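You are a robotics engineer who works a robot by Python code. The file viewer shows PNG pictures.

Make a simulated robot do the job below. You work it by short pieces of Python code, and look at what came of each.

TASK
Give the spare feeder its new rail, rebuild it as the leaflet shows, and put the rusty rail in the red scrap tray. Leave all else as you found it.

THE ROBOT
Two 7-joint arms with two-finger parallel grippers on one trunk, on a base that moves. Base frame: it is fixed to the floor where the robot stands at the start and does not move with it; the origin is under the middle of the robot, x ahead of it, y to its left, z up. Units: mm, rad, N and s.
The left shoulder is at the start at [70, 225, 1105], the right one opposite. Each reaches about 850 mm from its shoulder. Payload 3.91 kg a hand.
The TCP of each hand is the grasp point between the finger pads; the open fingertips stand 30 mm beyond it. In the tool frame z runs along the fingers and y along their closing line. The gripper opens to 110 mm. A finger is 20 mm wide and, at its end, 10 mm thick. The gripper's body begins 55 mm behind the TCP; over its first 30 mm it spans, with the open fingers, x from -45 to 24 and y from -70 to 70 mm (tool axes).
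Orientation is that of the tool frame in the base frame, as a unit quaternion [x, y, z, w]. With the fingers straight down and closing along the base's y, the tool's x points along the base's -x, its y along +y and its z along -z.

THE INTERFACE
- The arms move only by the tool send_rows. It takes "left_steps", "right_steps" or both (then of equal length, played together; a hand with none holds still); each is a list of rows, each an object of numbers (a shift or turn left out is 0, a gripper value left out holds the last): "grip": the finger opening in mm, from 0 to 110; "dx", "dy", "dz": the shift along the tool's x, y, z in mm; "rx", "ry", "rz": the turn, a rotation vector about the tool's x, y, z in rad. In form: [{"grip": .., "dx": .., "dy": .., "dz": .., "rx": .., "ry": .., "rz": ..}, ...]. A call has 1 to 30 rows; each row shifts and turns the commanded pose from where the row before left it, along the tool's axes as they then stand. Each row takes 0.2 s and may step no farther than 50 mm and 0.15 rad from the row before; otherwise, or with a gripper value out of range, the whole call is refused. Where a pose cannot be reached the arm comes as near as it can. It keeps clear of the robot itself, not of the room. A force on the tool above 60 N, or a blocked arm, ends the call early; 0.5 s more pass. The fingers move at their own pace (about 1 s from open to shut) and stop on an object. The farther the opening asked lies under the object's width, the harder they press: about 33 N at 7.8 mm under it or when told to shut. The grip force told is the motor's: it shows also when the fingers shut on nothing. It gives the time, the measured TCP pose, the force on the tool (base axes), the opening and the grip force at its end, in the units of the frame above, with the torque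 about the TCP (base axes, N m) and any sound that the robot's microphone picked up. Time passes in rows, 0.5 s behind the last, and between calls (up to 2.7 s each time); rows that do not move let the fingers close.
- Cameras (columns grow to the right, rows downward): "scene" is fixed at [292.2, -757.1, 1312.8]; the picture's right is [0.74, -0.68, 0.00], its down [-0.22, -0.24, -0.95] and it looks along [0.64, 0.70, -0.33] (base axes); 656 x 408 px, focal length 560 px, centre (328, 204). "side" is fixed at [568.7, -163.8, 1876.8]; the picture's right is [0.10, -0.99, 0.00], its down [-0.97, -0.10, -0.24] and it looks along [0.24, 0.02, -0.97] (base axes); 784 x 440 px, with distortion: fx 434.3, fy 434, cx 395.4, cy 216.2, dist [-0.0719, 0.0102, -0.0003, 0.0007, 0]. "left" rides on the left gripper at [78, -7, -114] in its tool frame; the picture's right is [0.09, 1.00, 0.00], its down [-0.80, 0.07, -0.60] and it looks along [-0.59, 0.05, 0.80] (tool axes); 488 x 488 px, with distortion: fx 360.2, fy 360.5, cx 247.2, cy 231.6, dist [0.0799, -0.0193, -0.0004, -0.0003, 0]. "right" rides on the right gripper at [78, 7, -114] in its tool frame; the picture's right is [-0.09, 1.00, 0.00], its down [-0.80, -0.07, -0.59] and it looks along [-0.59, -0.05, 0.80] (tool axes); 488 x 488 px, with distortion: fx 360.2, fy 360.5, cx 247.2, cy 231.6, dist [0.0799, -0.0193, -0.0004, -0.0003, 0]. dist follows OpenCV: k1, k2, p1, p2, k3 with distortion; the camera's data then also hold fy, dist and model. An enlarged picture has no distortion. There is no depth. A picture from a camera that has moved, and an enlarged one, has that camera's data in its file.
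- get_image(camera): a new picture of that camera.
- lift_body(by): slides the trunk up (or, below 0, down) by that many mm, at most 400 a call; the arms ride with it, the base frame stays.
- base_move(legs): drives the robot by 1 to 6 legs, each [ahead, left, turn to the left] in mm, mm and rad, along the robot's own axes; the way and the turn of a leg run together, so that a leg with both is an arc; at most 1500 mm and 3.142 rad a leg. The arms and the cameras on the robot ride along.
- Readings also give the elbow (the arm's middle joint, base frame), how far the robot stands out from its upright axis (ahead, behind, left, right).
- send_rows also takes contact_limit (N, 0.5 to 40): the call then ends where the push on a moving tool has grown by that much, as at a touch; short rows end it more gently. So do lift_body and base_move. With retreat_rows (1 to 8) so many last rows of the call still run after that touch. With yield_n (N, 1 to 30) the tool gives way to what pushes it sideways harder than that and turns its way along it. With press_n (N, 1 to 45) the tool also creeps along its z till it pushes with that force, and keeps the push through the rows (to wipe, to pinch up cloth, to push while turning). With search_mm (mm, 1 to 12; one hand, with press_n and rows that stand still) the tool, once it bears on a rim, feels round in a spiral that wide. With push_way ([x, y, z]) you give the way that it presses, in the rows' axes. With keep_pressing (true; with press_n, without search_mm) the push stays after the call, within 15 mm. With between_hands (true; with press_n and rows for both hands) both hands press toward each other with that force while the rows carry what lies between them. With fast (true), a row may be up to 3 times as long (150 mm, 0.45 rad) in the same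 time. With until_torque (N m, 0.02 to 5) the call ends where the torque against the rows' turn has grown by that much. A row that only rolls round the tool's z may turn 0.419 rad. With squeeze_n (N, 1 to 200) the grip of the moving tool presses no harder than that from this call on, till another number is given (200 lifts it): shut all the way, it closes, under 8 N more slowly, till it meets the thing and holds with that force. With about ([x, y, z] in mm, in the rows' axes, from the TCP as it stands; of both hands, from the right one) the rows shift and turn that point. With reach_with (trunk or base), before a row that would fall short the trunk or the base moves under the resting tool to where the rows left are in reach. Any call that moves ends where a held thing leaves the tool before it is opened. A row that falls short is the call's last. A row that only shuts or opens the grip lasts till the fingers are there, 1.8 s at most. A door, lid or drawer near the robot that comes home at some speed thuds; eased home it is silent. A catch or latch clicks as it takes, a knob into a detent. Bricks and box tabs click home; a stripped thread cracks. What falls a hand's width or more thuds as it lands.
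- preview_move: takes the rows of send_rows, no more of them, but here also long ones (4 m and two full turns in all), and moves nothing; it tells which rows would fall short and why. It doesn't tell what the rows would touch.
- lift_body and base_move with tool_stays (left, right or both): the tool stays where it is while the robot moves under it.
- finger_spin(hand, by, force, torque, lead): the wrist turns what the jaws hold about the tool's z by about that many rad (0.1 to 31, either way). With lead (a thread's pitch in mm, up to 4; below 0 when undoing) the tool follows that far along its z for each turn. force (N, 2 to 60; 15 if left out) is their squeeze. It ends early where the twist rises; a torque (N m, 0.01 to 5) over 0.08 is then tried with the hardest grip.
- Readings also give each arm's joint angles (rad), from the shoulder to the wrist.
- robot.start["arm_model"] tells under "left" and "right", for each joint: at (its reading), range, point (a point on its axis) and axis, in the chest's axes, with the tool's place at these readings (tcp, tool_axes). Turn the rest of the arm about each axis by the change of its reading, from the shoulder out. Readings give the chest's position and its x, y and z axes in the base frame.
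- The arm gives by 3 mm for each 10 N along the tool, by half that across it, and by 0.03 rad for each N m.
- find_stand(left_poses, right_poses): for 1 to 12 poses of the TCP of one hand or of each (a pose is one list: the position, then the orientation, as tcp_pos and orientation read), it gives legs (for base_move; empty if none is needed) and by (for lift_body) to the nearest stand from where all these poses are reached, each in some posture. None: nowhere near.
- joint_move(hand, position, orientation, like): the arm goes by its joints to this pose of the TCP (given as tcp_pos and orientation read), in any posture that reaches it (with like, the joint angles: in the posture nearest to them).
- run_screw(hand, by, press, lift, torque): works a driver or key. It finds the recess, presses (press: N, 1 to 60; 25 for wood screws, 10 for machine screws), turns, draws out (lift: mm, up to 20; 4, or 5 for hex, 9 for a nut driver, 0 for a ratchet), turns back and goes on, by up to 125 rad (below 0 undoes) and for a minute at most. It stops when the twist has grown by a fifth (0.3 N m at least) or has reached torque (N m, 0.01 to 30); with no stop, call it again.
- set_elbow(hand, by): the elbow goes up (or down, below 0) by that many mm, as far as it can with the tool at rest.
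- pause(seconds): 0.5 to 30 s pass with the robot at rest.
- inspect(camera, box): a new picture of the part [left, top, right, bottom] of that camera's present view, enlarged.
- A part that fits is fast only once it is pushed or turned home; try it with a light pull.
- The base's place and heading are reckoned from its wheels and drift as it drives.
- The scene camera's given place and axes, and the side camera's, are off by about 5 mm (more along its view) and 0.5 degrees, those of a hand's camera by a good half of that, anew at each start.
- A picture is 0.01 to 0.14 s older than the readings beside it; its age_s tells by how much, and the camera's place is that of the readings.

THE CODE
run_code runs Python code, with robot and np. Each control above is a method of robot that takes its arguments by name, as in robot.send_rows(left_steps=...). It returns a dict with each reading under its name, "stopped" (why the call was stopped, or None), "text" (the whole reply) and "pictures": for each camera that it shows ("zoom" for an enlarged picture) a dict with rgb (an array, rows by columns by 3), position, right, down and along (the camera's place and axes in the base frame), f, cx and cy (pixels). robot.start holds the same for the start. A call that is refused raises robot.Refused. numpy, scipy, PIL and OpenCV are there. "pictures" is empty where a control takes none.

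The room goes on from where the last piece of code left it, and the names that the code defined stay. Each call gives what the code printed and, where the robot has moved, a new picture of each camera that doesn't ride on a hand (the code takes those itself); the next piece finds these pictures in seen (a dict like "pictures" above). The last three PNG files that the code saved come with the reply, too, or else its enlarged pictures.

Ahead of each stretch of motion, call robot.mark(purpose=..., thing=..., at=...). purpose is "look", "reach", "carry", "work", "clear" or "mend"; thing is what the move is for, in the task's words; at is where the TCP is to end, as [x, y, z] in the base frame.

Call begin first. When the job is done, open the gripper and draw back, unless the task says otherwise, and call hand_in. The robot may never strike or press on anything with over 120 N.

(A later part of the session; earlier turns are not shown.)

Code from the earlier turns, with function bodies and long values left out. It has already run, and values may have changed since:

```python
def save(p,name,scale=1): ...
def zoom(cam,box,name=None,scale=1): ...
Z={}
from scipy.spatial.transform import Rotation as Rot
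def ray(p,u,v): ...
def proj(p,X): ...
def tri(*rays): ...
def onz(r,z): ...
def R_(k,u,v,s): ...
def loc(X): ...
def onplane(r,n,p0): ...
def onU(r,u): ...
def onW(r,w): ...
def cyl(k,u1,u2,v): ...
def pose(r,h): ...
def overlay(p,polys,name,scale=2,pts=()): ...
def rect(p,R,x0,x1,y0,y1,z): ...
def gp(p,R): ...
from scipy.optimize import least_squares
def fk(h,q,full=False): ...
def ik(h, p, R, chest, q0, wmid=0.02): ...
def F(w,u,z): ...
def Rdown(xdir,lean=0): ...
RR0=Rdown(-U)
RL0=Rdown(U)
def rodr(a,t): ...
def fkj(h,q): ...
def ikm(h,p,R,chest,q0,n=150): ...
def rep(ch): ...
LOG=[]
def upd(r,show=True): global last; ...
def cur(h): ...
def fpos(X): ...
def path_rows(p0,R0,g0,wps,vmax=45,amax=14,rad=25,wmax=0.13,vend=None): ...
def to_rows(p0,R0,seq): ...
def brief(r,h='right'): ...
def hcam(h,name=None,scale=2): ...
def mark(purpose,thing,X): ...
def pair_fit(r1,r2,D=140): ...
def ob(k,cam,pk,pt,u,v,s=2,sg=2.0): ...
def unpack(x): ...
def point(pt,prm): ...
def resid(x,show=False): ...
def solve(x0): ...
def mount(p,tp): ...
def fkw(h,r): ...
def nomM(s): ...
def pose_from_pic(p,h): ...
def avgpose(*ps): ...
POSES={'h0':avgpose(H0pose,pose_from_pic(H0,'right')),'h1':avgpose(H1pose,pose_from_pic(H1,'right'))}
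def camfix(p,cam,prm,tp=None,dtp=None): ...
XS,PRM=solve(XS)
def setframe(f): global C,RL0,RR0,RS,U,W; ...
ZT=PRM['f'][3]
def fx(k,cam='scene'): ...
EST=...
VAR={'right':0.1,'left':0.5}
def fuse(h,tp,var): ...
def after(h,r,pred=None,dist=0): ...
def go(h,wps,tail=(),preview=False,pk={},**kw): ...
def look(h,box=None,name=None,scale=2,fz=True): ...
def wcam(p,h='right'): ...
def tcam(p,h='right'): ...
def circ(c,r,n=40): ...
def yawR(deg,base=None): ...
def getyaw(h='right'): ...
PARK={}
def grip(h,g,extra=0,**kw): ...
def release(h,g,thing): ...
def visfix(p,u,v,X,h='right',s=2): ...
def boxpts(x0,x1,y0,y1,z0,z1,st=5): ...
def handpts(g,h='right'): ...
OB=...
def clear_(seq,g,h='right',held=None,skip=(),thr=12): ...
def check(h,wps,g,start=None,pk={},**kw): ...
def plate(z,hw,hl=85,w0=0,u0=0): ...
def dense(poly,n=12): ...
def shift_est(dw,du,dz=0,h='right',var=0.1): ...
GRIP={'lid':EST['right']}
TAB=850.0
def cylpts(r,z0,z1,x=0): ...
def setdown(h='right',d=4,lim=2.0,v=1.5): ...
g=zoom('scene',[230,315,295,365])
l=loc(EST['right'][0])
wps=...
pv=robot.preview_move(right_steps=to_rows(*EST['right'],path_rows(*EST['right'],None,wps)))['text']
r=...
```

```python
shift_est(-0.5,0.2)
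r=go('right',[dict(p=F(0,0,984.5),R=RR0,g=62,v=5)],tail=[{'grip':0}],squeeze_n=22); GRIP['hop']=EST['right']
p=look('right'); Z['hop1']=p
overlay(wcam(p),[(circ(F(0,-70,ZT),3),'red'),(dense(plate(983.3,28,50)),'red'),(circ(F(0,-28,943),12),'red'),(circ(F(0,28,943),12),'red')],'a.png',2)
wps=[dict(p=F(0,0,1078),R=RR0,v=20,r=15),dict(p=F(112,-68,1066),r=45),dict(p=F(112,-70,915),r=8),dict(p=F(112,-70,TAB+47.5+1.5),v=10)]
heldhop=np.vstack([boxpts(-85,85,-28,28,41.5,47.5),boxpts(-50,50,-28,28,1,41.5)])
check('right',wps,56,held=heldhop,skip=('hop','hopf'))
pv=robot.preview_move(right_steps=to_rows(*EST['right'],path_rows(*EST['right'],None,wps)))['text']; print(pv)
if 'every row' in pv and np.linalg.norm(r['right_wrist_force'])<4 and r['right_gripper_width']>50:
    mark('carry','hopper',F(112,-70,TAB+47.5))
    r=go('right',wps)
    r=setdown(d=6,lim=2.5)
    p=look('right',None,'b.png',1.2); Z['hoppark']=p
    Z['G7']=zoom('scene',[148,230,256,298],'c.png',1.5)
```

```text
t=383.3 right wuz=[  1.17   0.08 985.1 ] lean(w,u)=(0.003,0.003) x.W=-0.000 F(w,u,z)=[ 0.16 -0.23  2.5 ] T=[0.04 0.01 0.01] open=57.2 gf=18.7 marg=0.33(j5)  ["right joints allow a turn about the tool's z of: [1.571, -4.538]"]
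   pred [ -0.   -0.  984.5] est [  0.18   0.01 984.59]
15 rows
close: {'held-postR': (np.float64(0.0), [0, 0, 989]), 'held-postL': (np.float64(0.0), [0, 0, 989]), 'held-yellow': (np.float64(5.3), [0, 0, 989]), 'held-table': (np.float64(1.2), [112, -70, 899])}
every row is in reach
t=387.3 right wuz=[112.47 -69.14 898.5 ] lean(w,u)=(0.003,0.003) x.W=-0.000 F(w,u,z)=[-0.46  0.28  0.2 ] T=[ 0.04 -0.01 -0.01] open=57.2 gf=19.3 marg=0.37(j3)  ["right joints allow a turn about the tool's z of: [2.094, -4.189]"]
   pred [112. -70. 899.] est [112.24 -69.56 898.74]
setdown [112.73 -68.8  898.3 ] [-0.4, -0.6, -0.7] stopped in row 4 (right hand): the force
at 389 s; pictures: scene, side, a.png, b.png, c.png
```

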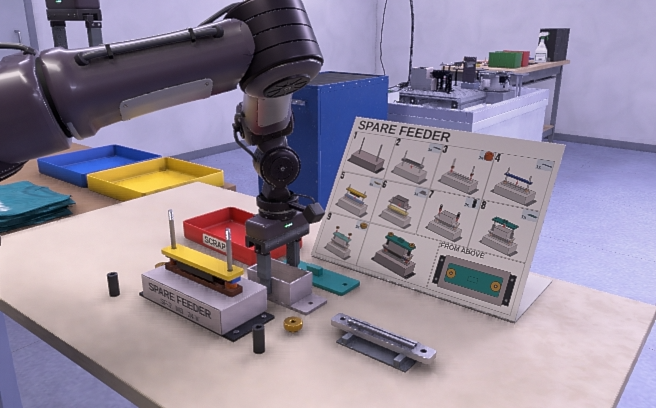

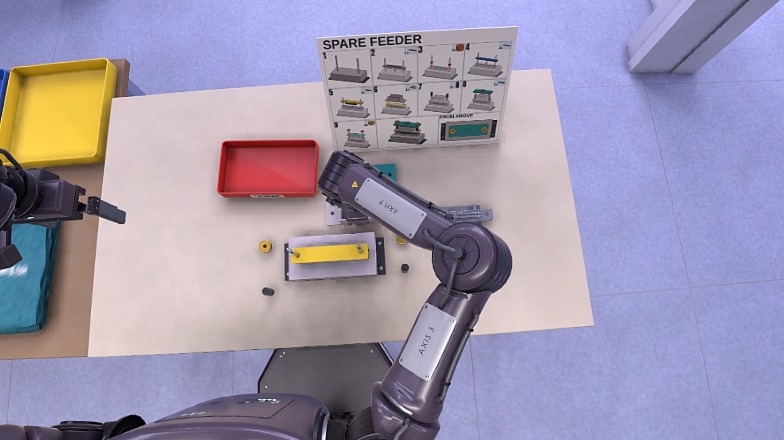

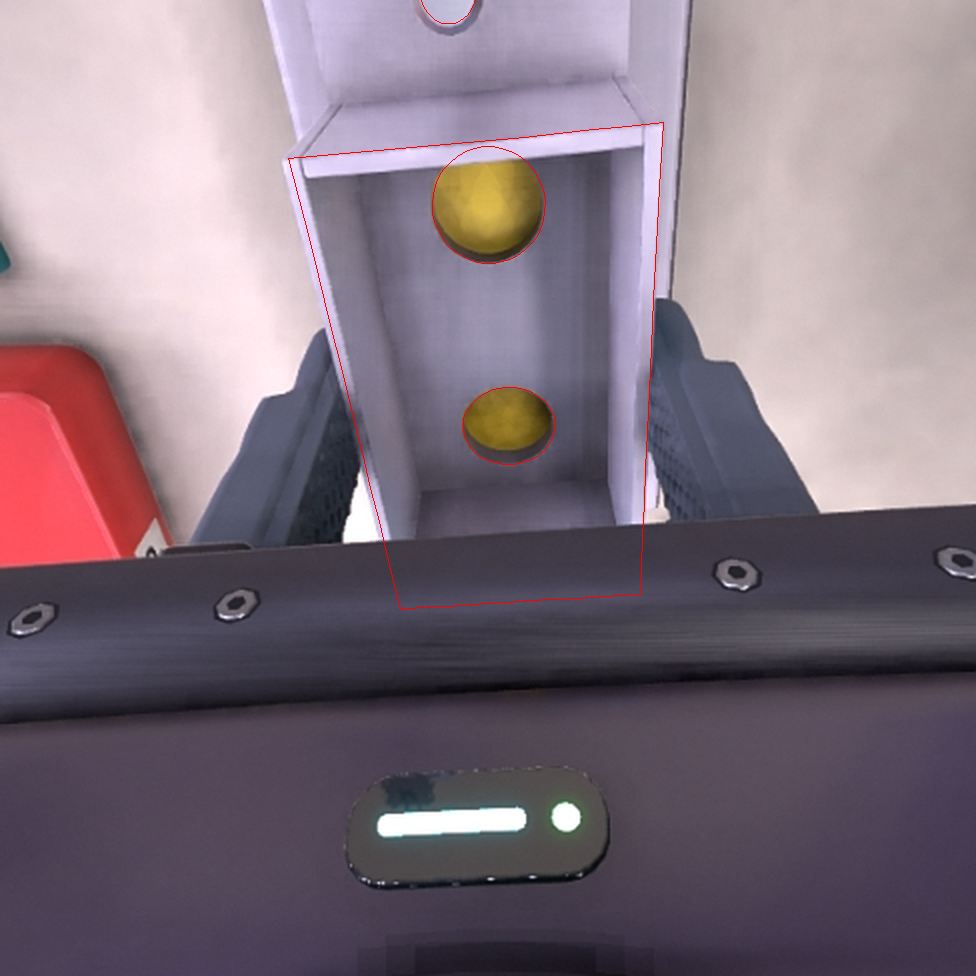

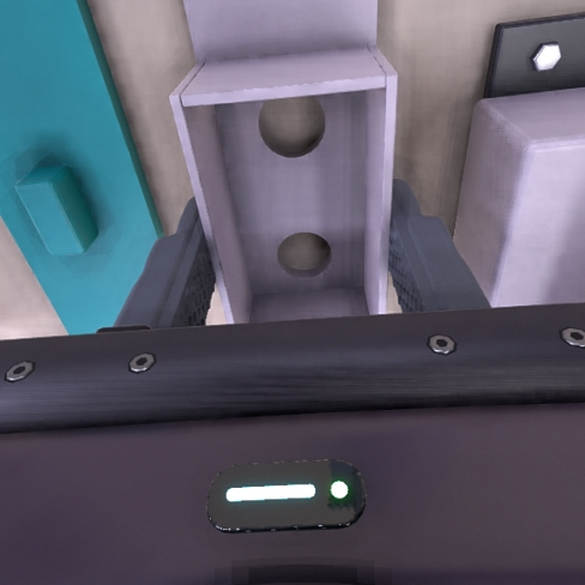

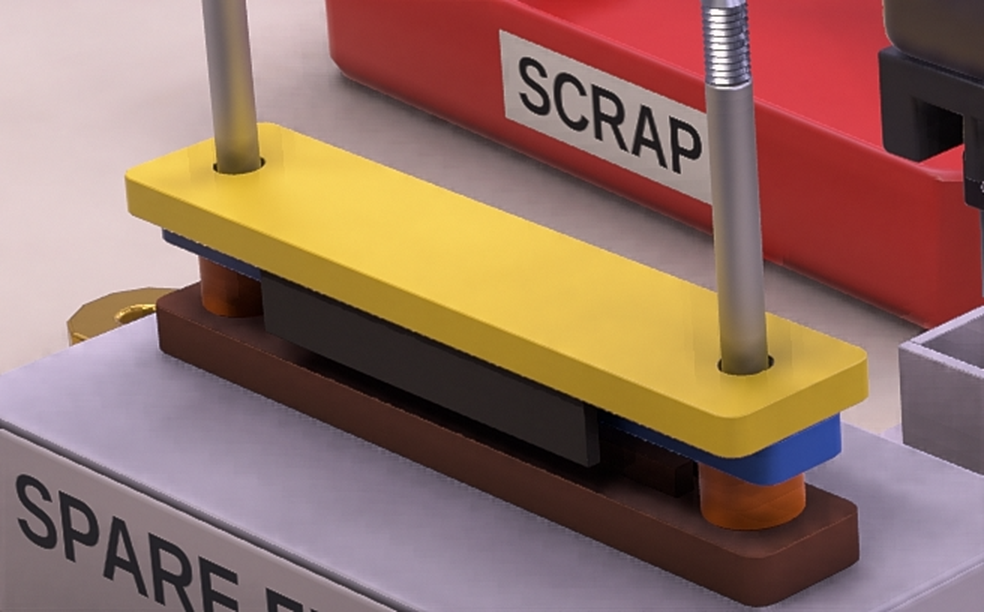

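```python
EST['right']=(np.r_[EST['right'][0][:2],897.5],EST['right'][1])
PARK['hop']=EST['right']; l=loc(EST['right'][0])
release('right',72,'hopper')
Z['hoppark2']=look('right')
OB.pop('hop');OB.pop('hopf'); OB['hopp']=(84,141,-120,-19,850,896.5); OB['hopfp']=(84,141,-155,16,850,856)
# left estimate: mean of all readings since the drive
EST['left']=avgpose(*[pose(x,'left') for x in LOG[1:] if 'left_tcp_pos' in x][-12:]); VAR['left']=0.1; print(loc(EST['left'][0]))
Z['l0']=look('left',[55,120,415,300],'c.png',2,fz=False); POSES['l0']=EST['left']
def go2(wl,wr,delay_l=0,delay_r=0,preview=False,**kw):
    sq={};rows={}
    for h,w,d in(('left',wl,delay_l),('right',wr,delay_r)):
        sq[h]=path_rows(*EST[h],None,w); rows[h]=[{}]*d+to_rows(*EST[h],sq[h])
    n=max(len(v) for v in rows.values()); print({h:len(v) for h,v in rows.items()})
    for h in rows: rows[h]=rows[h]+[{}]*(n-len(rows[h]))
    if preview: t=robot.preview_move(left_steps=rows['left'],right_steps=rows['right'])['text']; print(t); return t
    r=robot.send_rows(left_steps=rows['left'],right_steps=rows['right'],**kw)
    for h in rows: after(h,r,sq[h][-1][:2],np.linalg.norm(sq[h][-1][0]-EST[h][0]))
    return r
wr=[dict(p=F(l[0],l[1],950),r=15),dict(p=F(70,-200,1025),R=RR0,g=36)]
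wl=[dict(p=F(0,40,1110),R=RL0,g=52,r=40),dict(p=F(0,0,1062),R=RL0,v=25)]
check('right',wr,72); check('left',wl,110)
pv=go2(wl,wr,preview=True)
if 'every row' in pv:
    mark('reach','yellow bar',F(0,0,957))
    r=go2(wl,wr)
    p=look('left',None,'a.png',2); Z['l1']=p; POSES['l1']=EST['left']
    Z['GL1']=zoom('scene',[148,170,256,270],'b.png',2)
```

```text
t=389.1 right wuz=[113.97 -68.08 898.6 ] lean(w,u)=(0.000,0.003) x.W=-0.000 F(w,u,z)=[0.55 0.82 0.3 ] T=[-0.01  0.   -0.01] open=72.2 gf=0.1 marg=0.37(j3)  ["right joints allow a turn about the tool's z of: [2.094, -4.189]"]
   pred [112.65 -68.78 897.5 ] est [112.97 -68.61 897.76]
[  31.6   354.74 1248.66]
8 rows
close: {'fin-base': (np.float64(11.6), [112, -69, 902]), 'fin-hopp': (np.float64(7.3), [112, -68, 918])}
17 rows
close: {}
{'left': 17, 'right': 8}
every row is in reach
{'left': 17, 'right': 8}
t=393.6 left wuz=[  -1.7     0.47 1062.6 ] lean(w,u)=(0.003,-0.000) x.W=-0.006 F(w,u,z)=[ 0.59  0.51 -0.6 ] T=[0.01 0.02 0.01] open=52.4 gf=0.0 marg=0.20(j2)  ["left joints allow a turn about the tool's z of: [0.349, -1.396]", "right joints allow a turn about the tool's z of: [2.269, -3.665]"]
   pred [   0.    0. 1062.] est [  -1.46    0.4  1062.51]
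t=393.6 right wuz=[  70.92 -201.32 1025.6 ] lean(w,u)=(0.000,0.003) x.W=0.001 F(w,u,z)=[0.05 0.3  0.3 ] T=[0.02 0.01 0.01] open=36.3 gf=0.1 marg=0.08(j5)  ["left joints allow a turn about the tool's z of: [0.349, -1.396]", "right joints allow a turn about the tool's z of: [2.269, -3.665]"]
   pred [  70. -200. 1025.] est [  70.55 -200.79 1025.36]
at 394 s; pictures: scene, side, c.png, a.png, b.png
```

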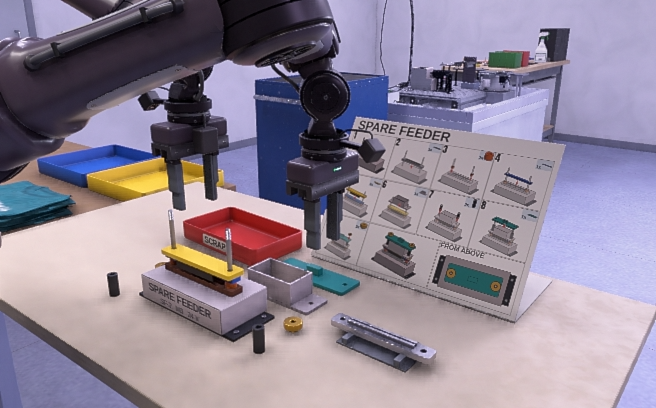

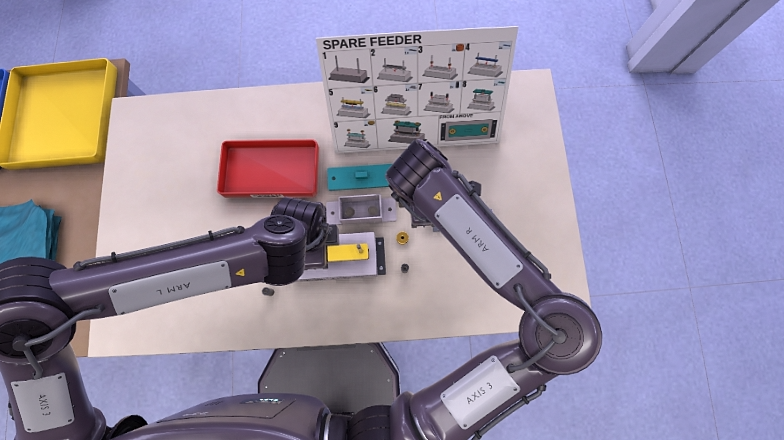

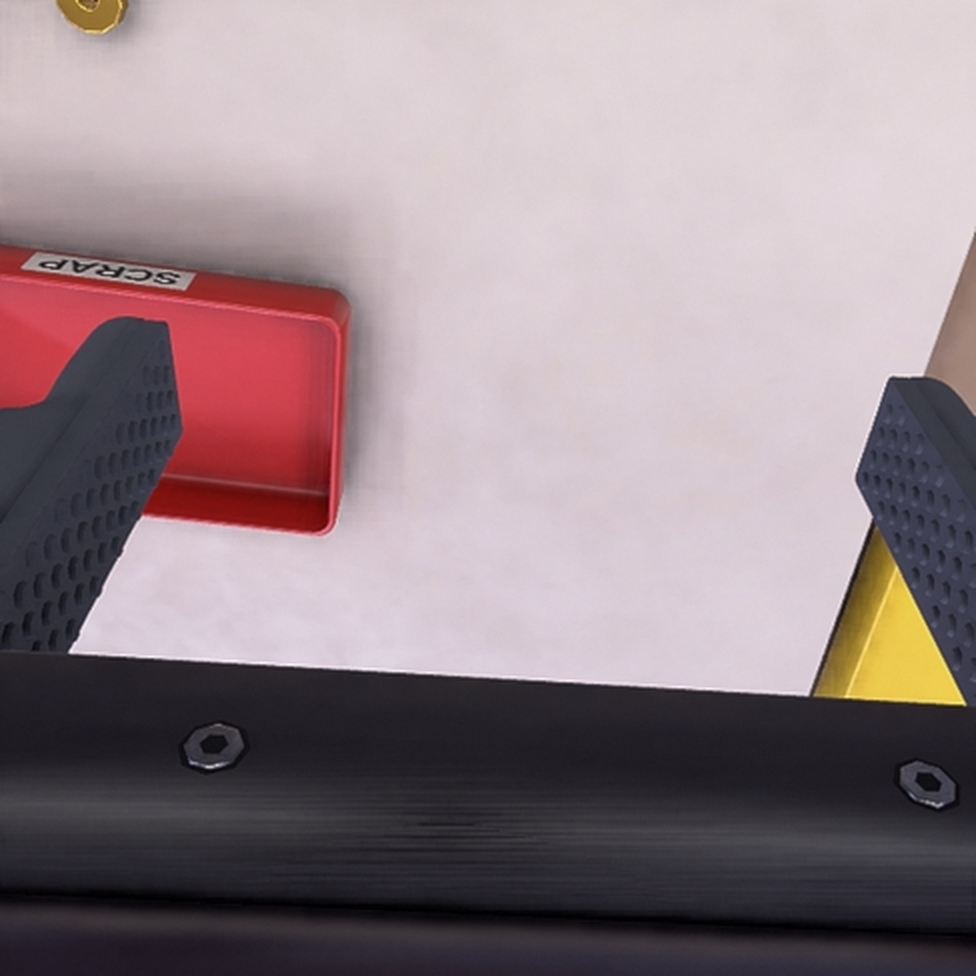

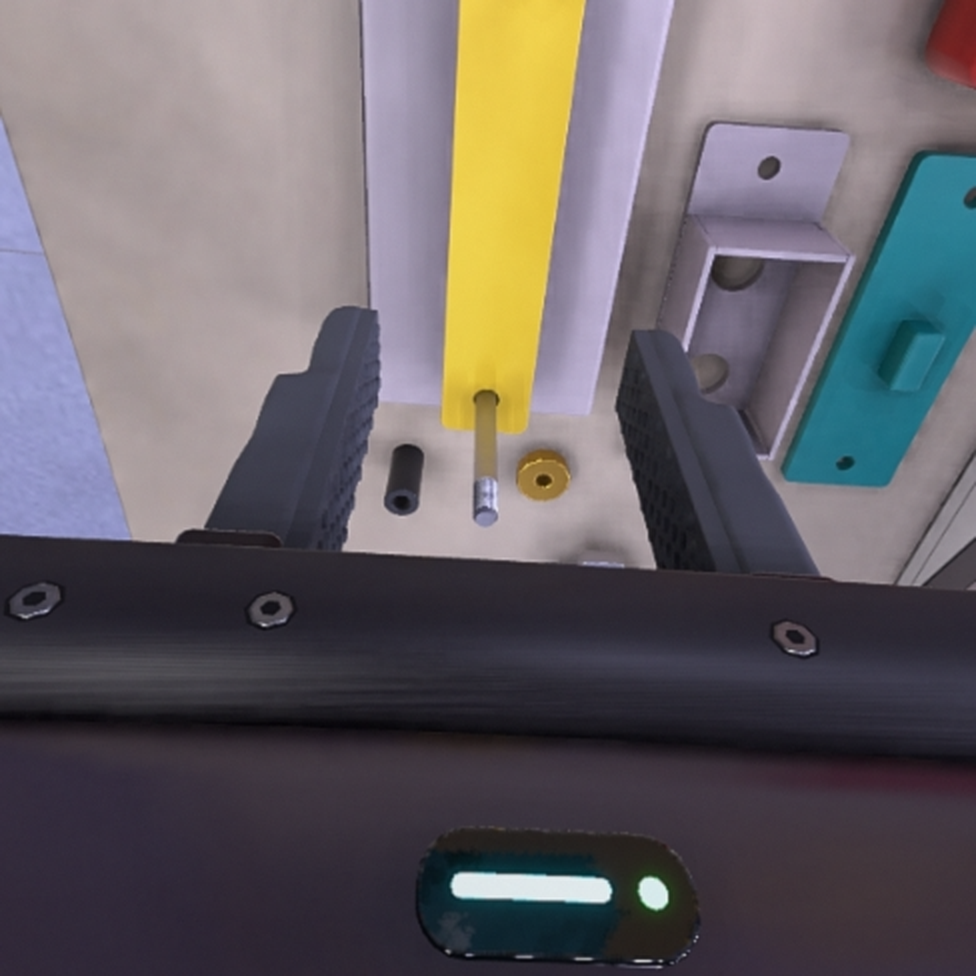

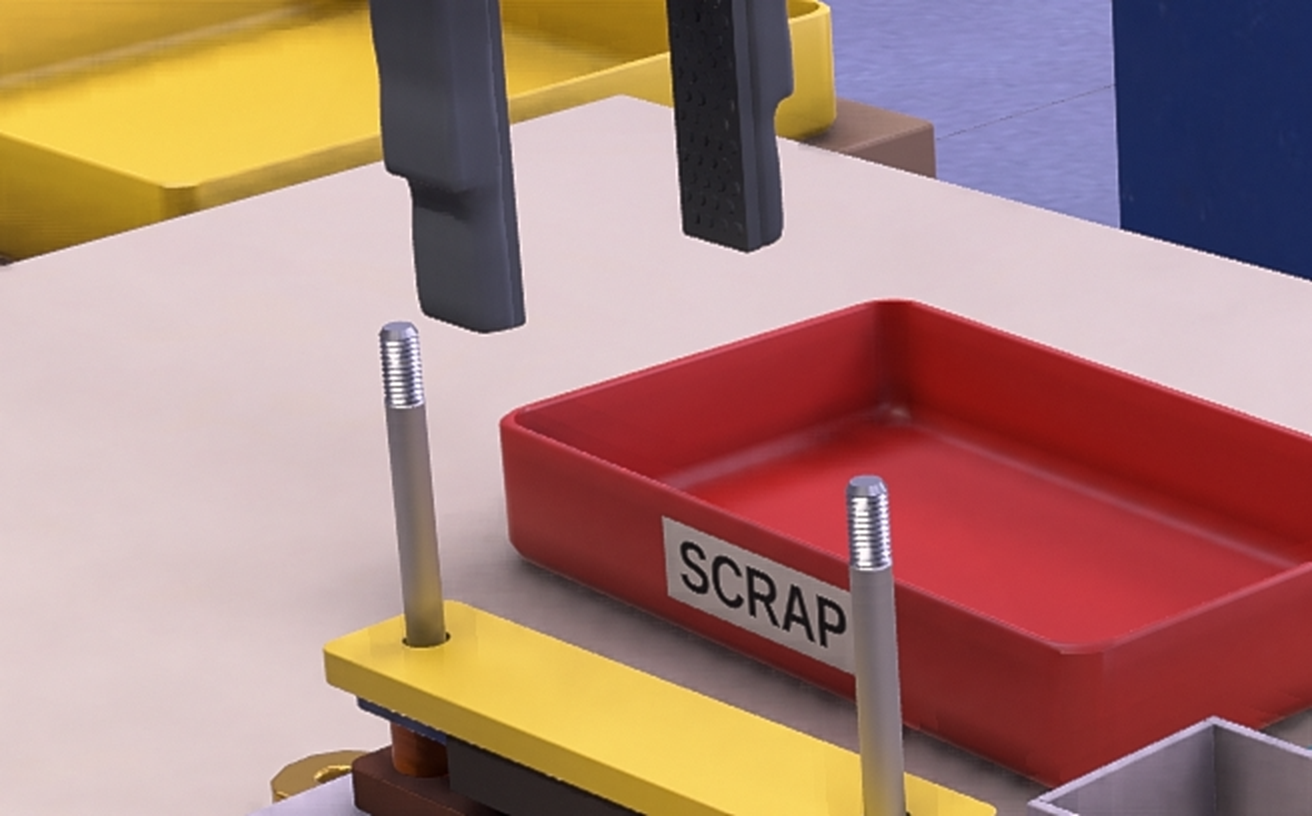

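```python
Z['l1b']=look('left',[170,135,330,285],'a.png',2)
Z['l1c']=look('left',[170,0,350,170],'b.png',2)
```

```text
at 394 s; pictures: a.png, b.png
```

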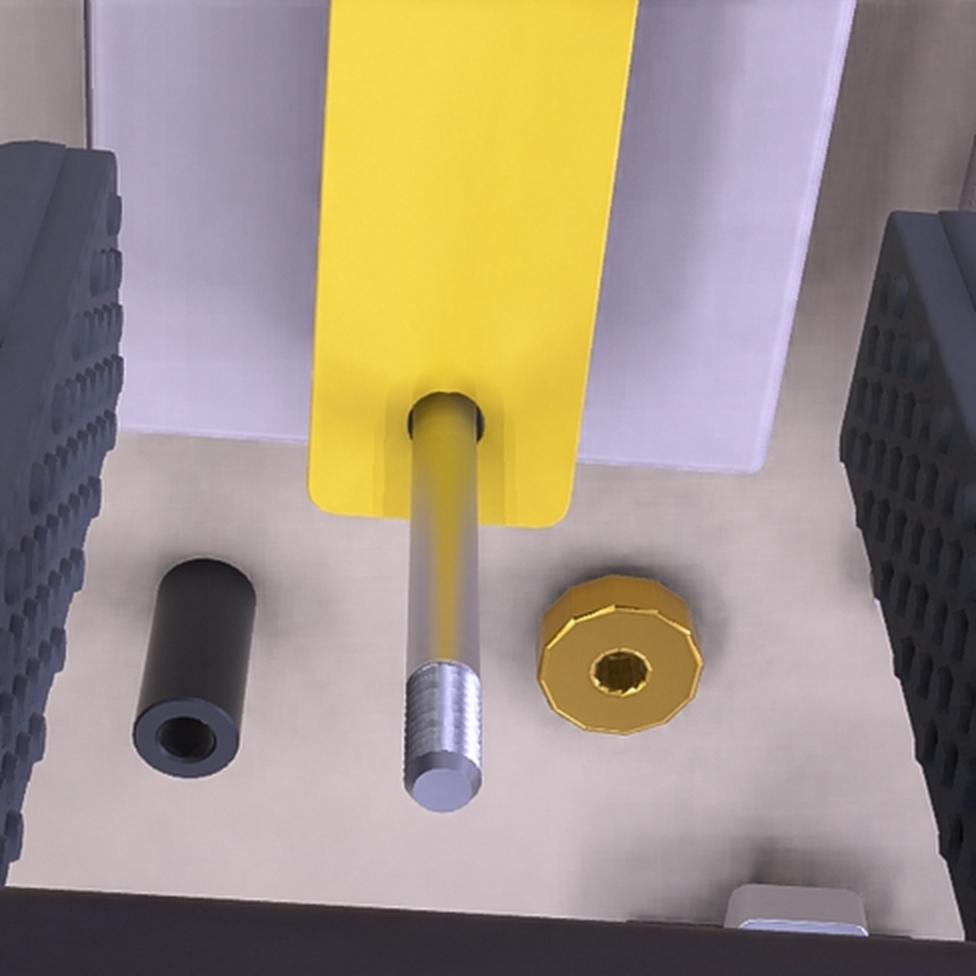

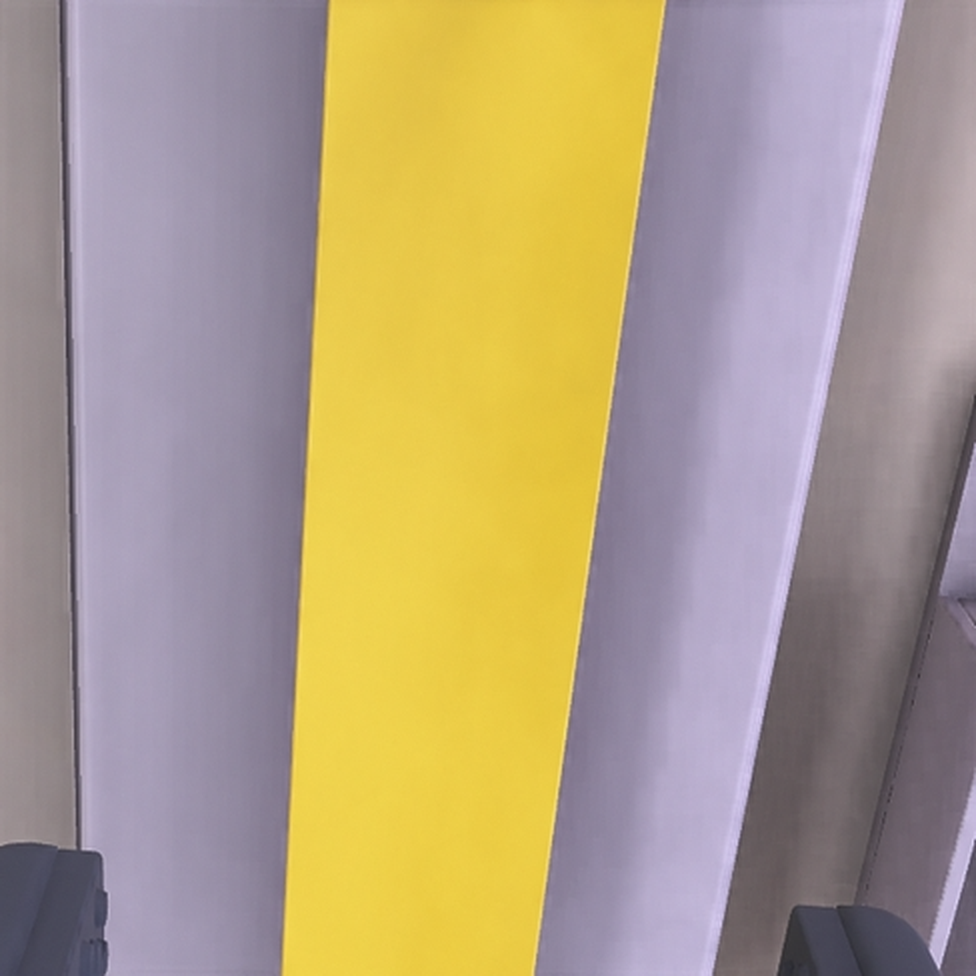

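```python
tp=EST['left']
def resL(x):
    prm=dict(PRM); prm['left']=x[:6]; d=x[6:12]; res=[]
    fn=PRM['fin']
    def ft(a,y): return np.array([a*fn[0],y+np.sign(y)*fn[1],fn[2]])
    for k,u,v,a,y in [('l0',166,322,1,-55.1),('l0',182,430,-1,-55.1),('l0',890,378,1,55.1),('l0',855,484,-1,55.1),('l1b',116,152,1,-26.1),('l1b',890,212,1,26.1),('l1b',839,452,-1,26.1)]:
        res+=list((proj(camfix(Z[k],'left',prm),ft(a,y))-[u/2,v/2])/2)
    R=Rot.from_rotvec(d[3:])*tp[1]; t=tp[0]+d[:3]
    for u,v,a,y in [(683,234,1,26.1),(748,252,-1,26.1),(526,322,-1,-26.1)]:
        res+=list((proj(fx('GL1'),t+R.apply(ft(a,y)))-[u/2,v/2])/1.5)
    q=camfix(Z['l1b'],'left',prm,tp,d)
    res+=list((proj(q,F(0,-70,ZT))-[442/2,789/2])/1); res+=list((proj(q,F(0,-70,937))-[446/2,423/2])/2)
    q2=camfix(Z['l1c'],'left',prm,tp,d)
    for qq,u1,u2,v in [(q2,329,666,2),(q2,282,535,970),(q,308,577,470)]:
        a=loc(onz(ray(qq,u1/2,v/2),937)); b=loc(onz(ray(qq,u2/2,v/2),937)); res+=[(a[0]+b[0])/2/0.35,(b[0]-a[0]-x[12])/0.15]
    res+=list(x[:6]/[2.5,2.5,3,.005,.005,.005])+list(d/[.7,.7,.7,.002,.002,.002])
    return np.array(res)
s=least_squares(resL,np.r_[np.zeros(12),36],x_scale='jac'); print(s.cost*2,s.fun.round(1))
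with np.printoptions(precision=4): print(s.x)
PRM['left']=s.x[:6]; EST['left']=(tp[0]+s.x[6:9],Rot.from_rotvec(s.x[9:12])*tp[1]); VAR['left']=0.1; print(loc(EST['left'][0]))
wl=[dict(p=F(0,0,1030),R=RL0,v=30,r=5),dict(p=F(0,0,957),v=25)]
check('left',wl,52); go('left',wl,preview=True)
```

```text
19.789378484648584 [ 0.1  0.1 -0.3  0.1  0.3  0.3  0.5 -1.1  0.1  0.9 -0.5  0.9  0.  -2.4  0.4 -0.7 -0.3 -0.6  0.5 -0.2 -0.4  0.3 -0.   0.3 -1.  -0.  -0.1 -0.6  0.3
  0.6 -0.5 -0.2  1.4 -0.4 -0.5  0.4 -0.6 -1.5 -0.6 -0.4 -0.2 -0.8]
[-1.316  -0.5723  4.1954 -0.0022 -0.0023  0.0021 -0.4038 -1.0349 -0.4131 -0.0008 -0.0005 -0.0016 33.9405]
[  -1.61   -0.92 1062.88]
6 rows
close: {'fin-yellow': (np.float64(8.0), [0, 0, 965])}
6 rows: every row is in reach
at 394 s; pictures: scene, side
```

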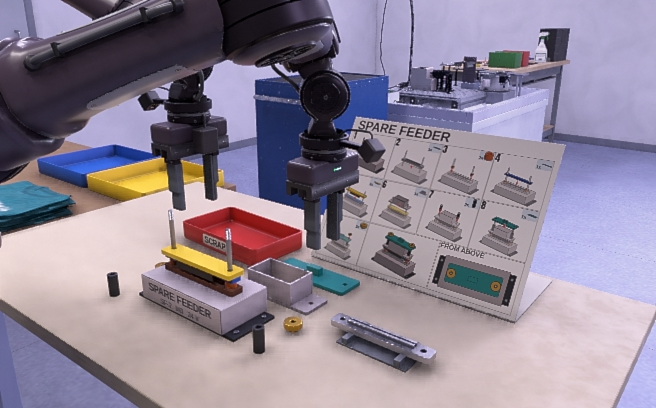

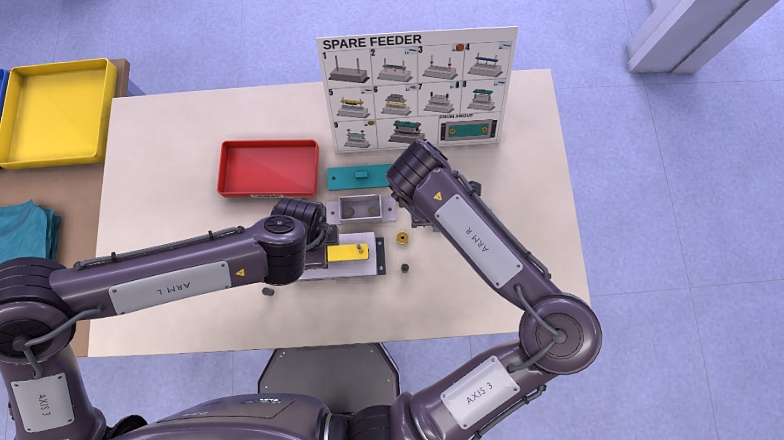

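```python
wl=[dict(p=F(0,0,1030),R=RL0,v=30,r=5,g=48),dict(p=F(0,0,956.5),v=25)]
r=go('left',wl)
p=look('left'); Z['yel0']=p
overlay(wcam(p,'left'),[(circ(F(0,70,ZT),3),'red'),(dense(plate(937,17)),'red'),(circ(F(0,-70,937),5),'red')],'a.png',2)
def fingers(h,g,pose_=None):
    p,R=pose_ or EST[h]; return [([p+R.apply([x,s*(g/2+.7),z]) for x,z in [(9.3,0),(9.3,30),(-9.3,30),(-9.3,0)]],'lime') for s in(1,-1)]
g=zoom('scene',[148,225,256,293]); overlay(fx(g),fingers('left',48),'b.png',2)
```

```text
t=395.3 left wuz=[  0.1   -0.24 957.2 ] lean(w,u)=(-0.003,0.000) x.W=0.001 F(w,u,z)=[-0.49  0.69  0.1 ] T=[-0.    0.03  0.  ] open=48.2 gf=0.0 marg=0.15(j2)  ["left joints allow a turn about the tool's z of: [0.524, -1.396]"]
   pred [  0.    0.  956.5] est [  0.04  -0.09 956.76]
at 395 s; pictures: scene, side, a.png, b.png
```

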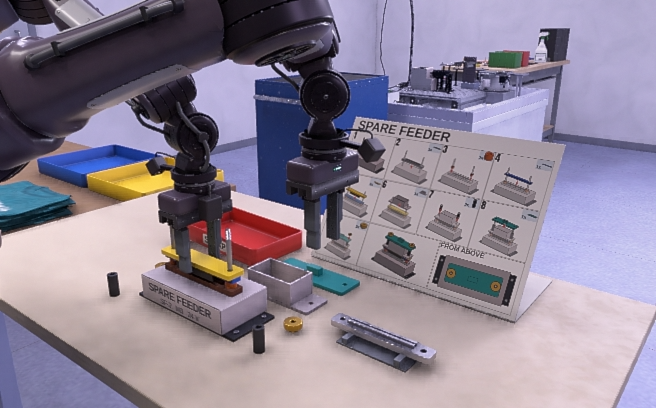

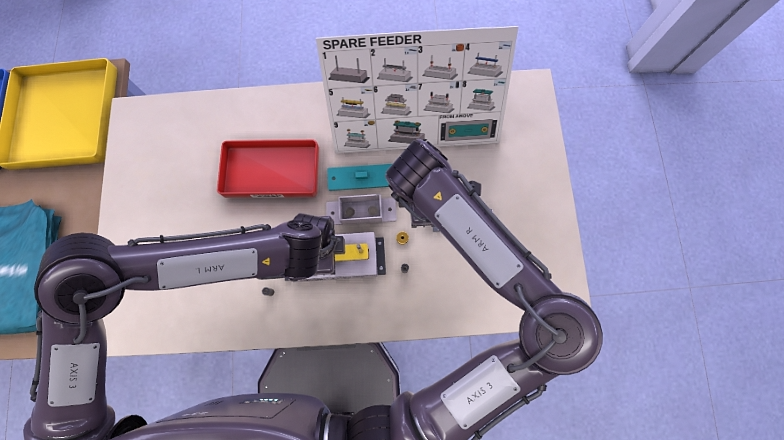

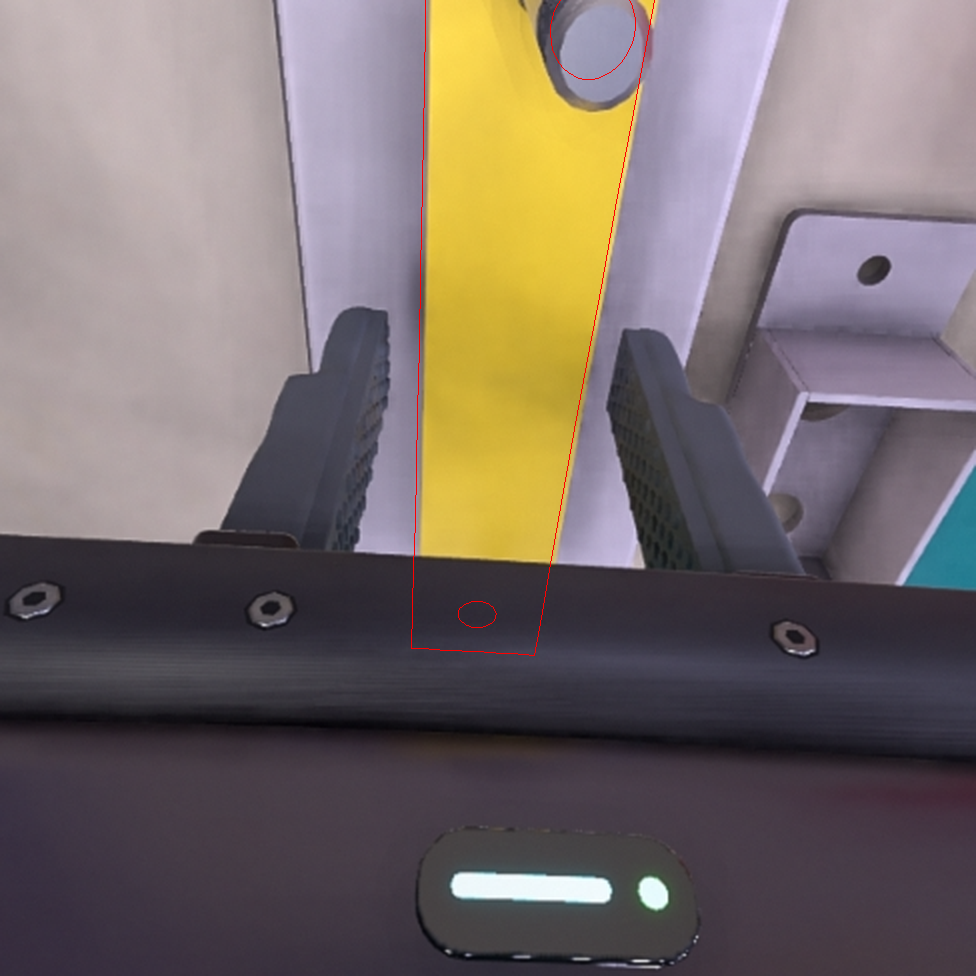

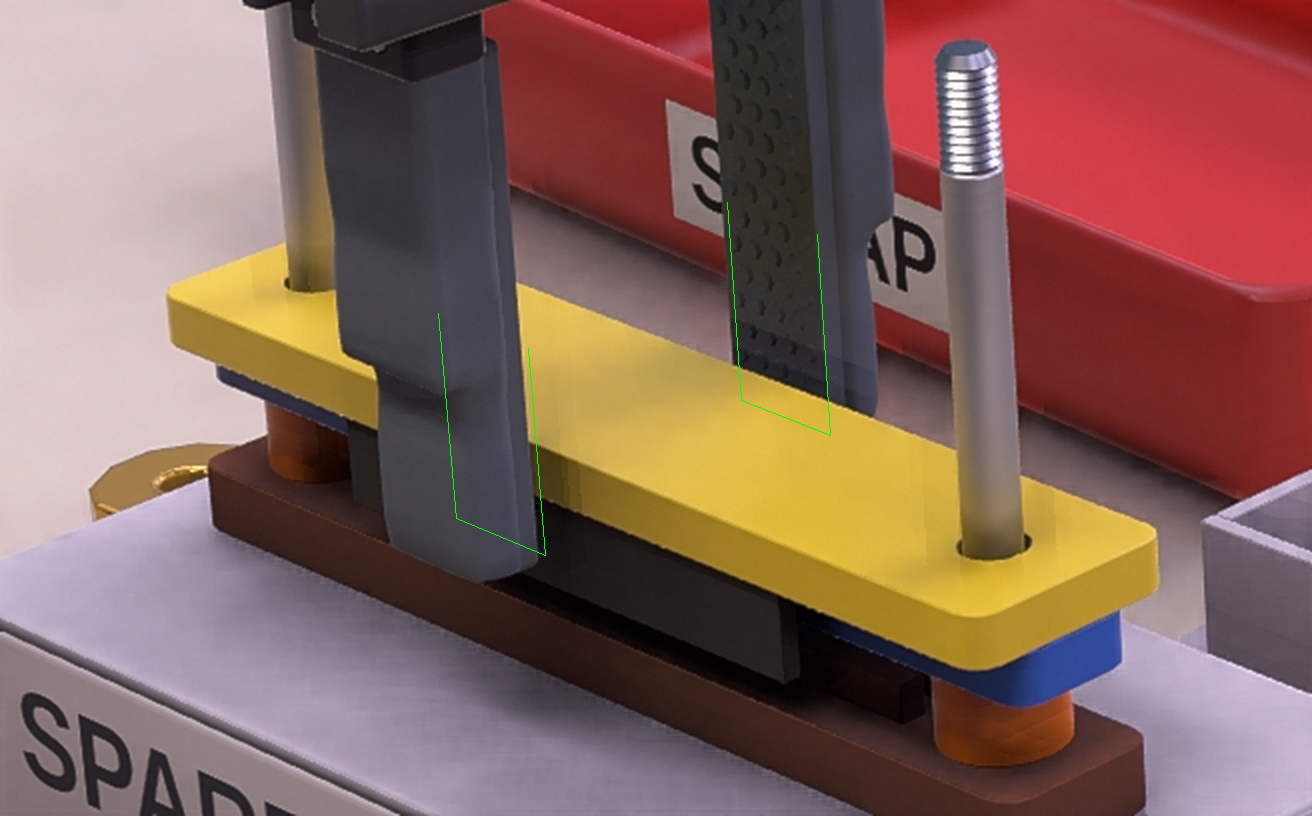

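```python
shift_est(-1.0,0.6,-0.6,h='left')
r=go('left',[dict(p=F(0,0,956.5),R=RL0,g=40,v=5)],tail=[{'grip':0},{},{}],squeeze_n=28); GRIP['yel']=EST['left']
p=look('left'); Z['yel1']=p
overlay(wcam(p,'left'),[(circ(F(0,70,ZT),3),'red'),(dense(plate(937,17)),'red'),(circ(F(0,-70,937),5),'red')],'a.png',2)
g=zoom('scene',[148,225,256,293]); Z['yelG']=g; overlay(fx(g),fingers('left',34),'b.png',2)
```

```text
t=396.5 left wuz=[  0.82  -0.77 956.9 ] lean(w,u)=(-0.003,0.000) x.W=0.004 F(w,u,z)=[-0.87 -0.36  0.2 ] T=[0.06 0.04 0.05] open=33.2 gf=25.7 marg=0.16(j2)  ["left joints allow a turn about the tool's z of: [0.524, -1.396]"]
   pred [ -0.   -0.  956.5] est [  0.13  -0.12 956.56]
at 397 s; pictures: scene, side, a.png, b.png
```

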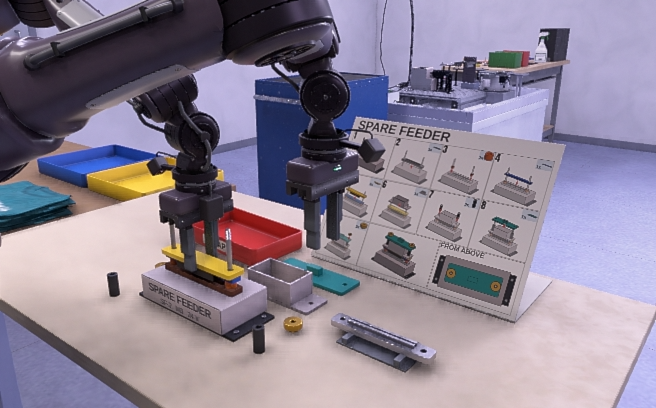

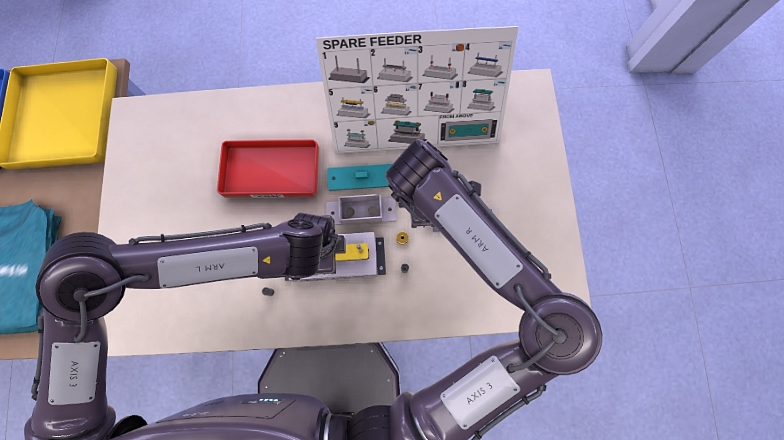

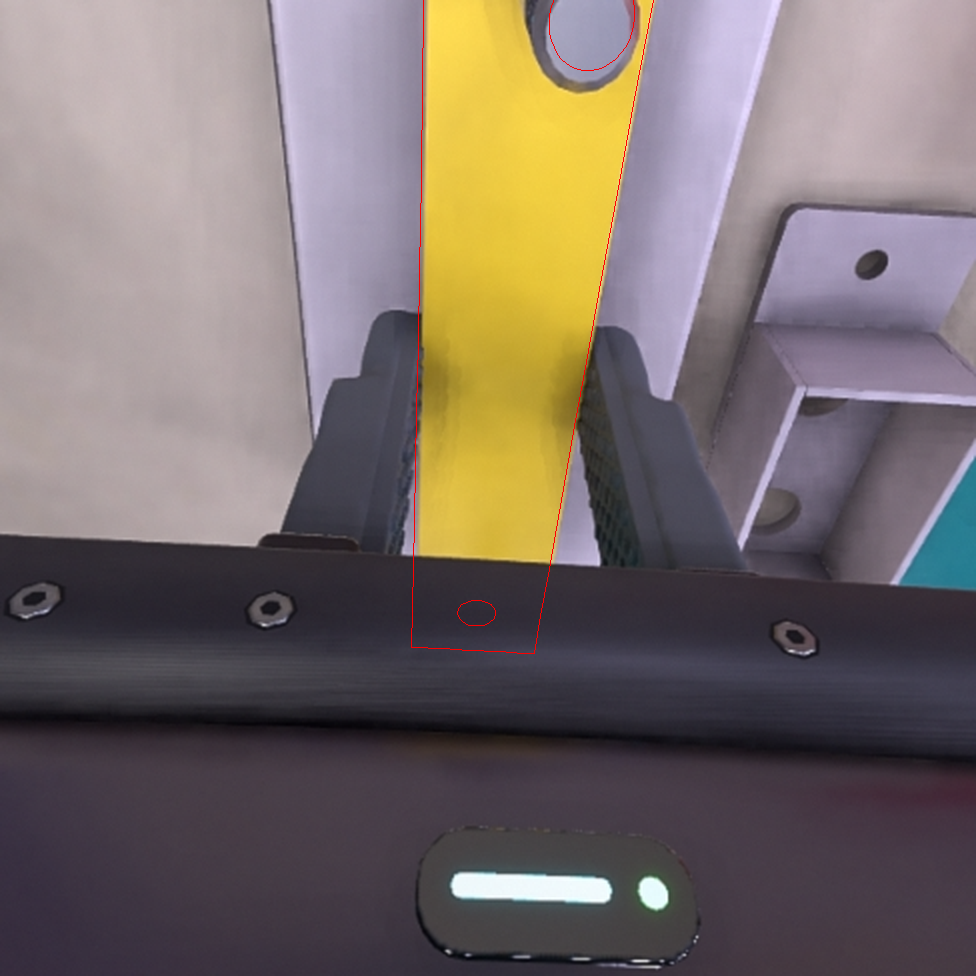

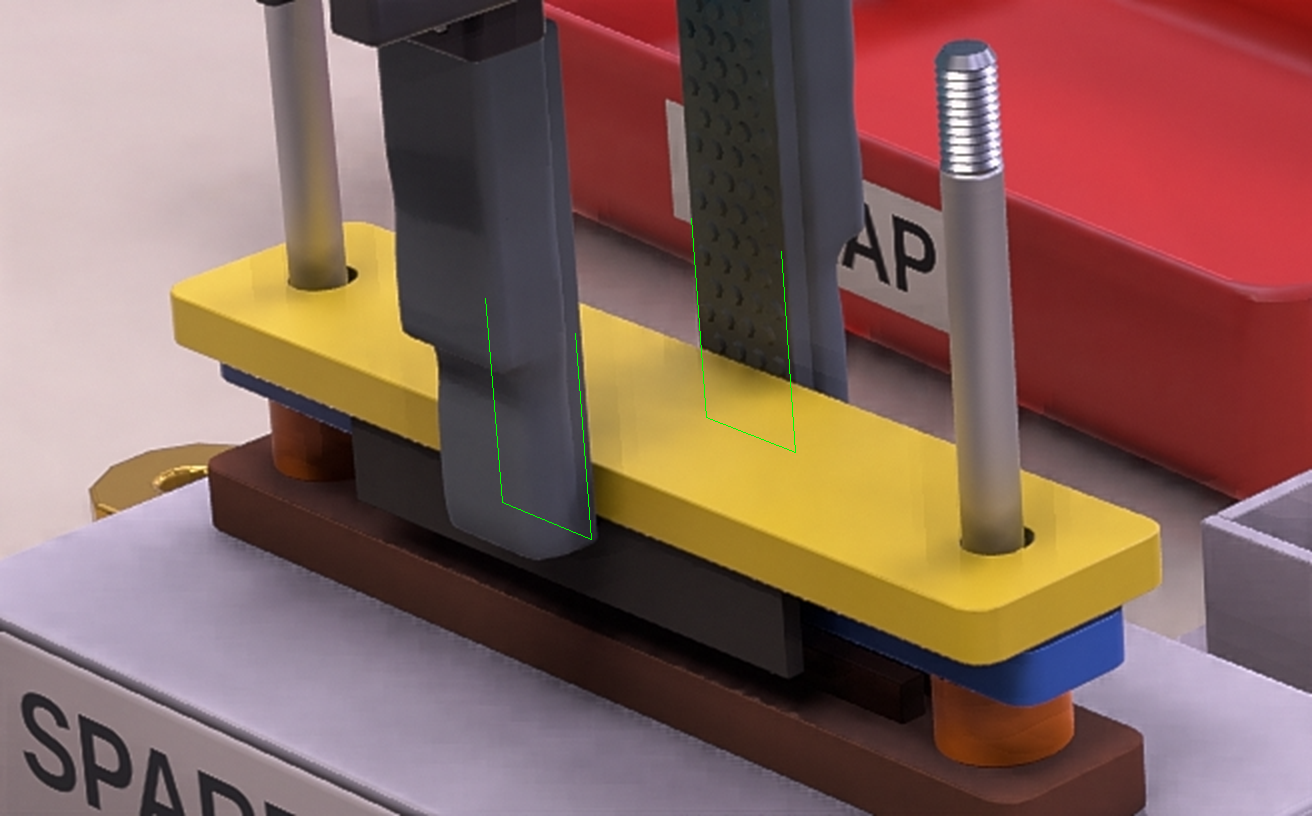

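```python
wl=[dict(p=F(-0.4,0,1074),R=RL0,v=20,r=16),dict(p=F(10,380,1060),R=RL0)]
heldyel=np.vstack([boxpts(-85,85,-17,17,19.5,27),boxpts(-45,45,-17,-12,27,41)])
check('left',wl,34,held=heldyel,skip=('yellow',))
pv=robot.preview_move(left_steps=to_rows(*EST['left'],path_rows(*EST['left'],None,wl)))['text']; print(pv)
if 'every row' in pv:
    mark('carry','yellow bar',wl[-1]['p'])
    r=go('left',wl)
    OB.pop('yellow')
    Z['yel2']=look('left',None,'c.png',1.2)
    Z['GB0']=zoom('scene',[148,225,256,293],'b.png',1.5)
    if r['stopped'] is None and r['left_gripper_width']>30:
        wr=[dict(p=F(25,-120,1062),R=RR0,r=40),dict(p=F(0,0,1066),R=RR0,r=25),dict(p=F(0,0,1025),r=3,v=30),dict(p=F(0,0,948.5),v=25)]
        check('right',wr,36)
        pv=robot.preview_move(right_steps=to_rows(*EST['right'],path_rows(*EST['right'],None,wr)))['text']; print(pv)
        if 'every row' in pv:
            mark('reach','blue bar',wr[-1]['p'])
            r=go('right',wr)
            p=look('right'); Z['blue0']=p
            overlay(wcam(p),[(circ(F(0,-70,ZT),3),'red'),(dense(plate(929.5,10)),'red'),(dense(plate(909.3,13)),'yellow')],'a.png',2)
```

```text
17 rows
close: {'fin-blue': (np.float64(6.1), [0, 0, 962]), 'held-postR': (np.float64(0.0), [0, 0, 962]), 'held-postL': (np.float64(0.0), [0, 0, 962]), 'held-rail': (np.float64(11.6), [0, 0, 962]), 'held-ridge': (np.float64(7.5), [0, 0, 962]), 'held-blue': (np.float64(0.5), [0, 0, 962])}
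every row is in reach
t=400.9 left wuz=[  12.57  382.26 1060.6 ] lean(w,u)=(-0.000,-0.003) x.W=0.006 F(w,u,z)=[ 0.24 -0.35 -0.9 ] T=[-0.01 -0.05  0.  ] open=33.2 gf=25.8 marg=0.16(j5)  ["left joints allow a turn about the tool's z of: [4.014, -1.92]"]
   pred [  10.  380. 1060.] est [  12.18  381.92 1060.51]
12 rows
close: {'fin-blue': (np.float64(7.0), [0, 0, 957]), 'fin-rail': (np.float64(10.3), [0, 0, 948])}
every row is in reach
t=404.5 right wuz=[ -0.21   0.93 946.9 ] lean(w,u)=(0.000,0.000) x.W=0.001 F(w,u,z)=[ 0.08 -0.12 -0.5 ] T=[0.02 0.02 0.01] open=36.3 gf=0.1 marg=0.37(j5)  ["right joints allow a turn about the tool's z of: [1.571, -4.538]"]
   pred [  0.    0.  948.5] est [ -0.15   0.66 947.36]
at 404 s; pictures: scene, side, c.png, b.png, a.png
```

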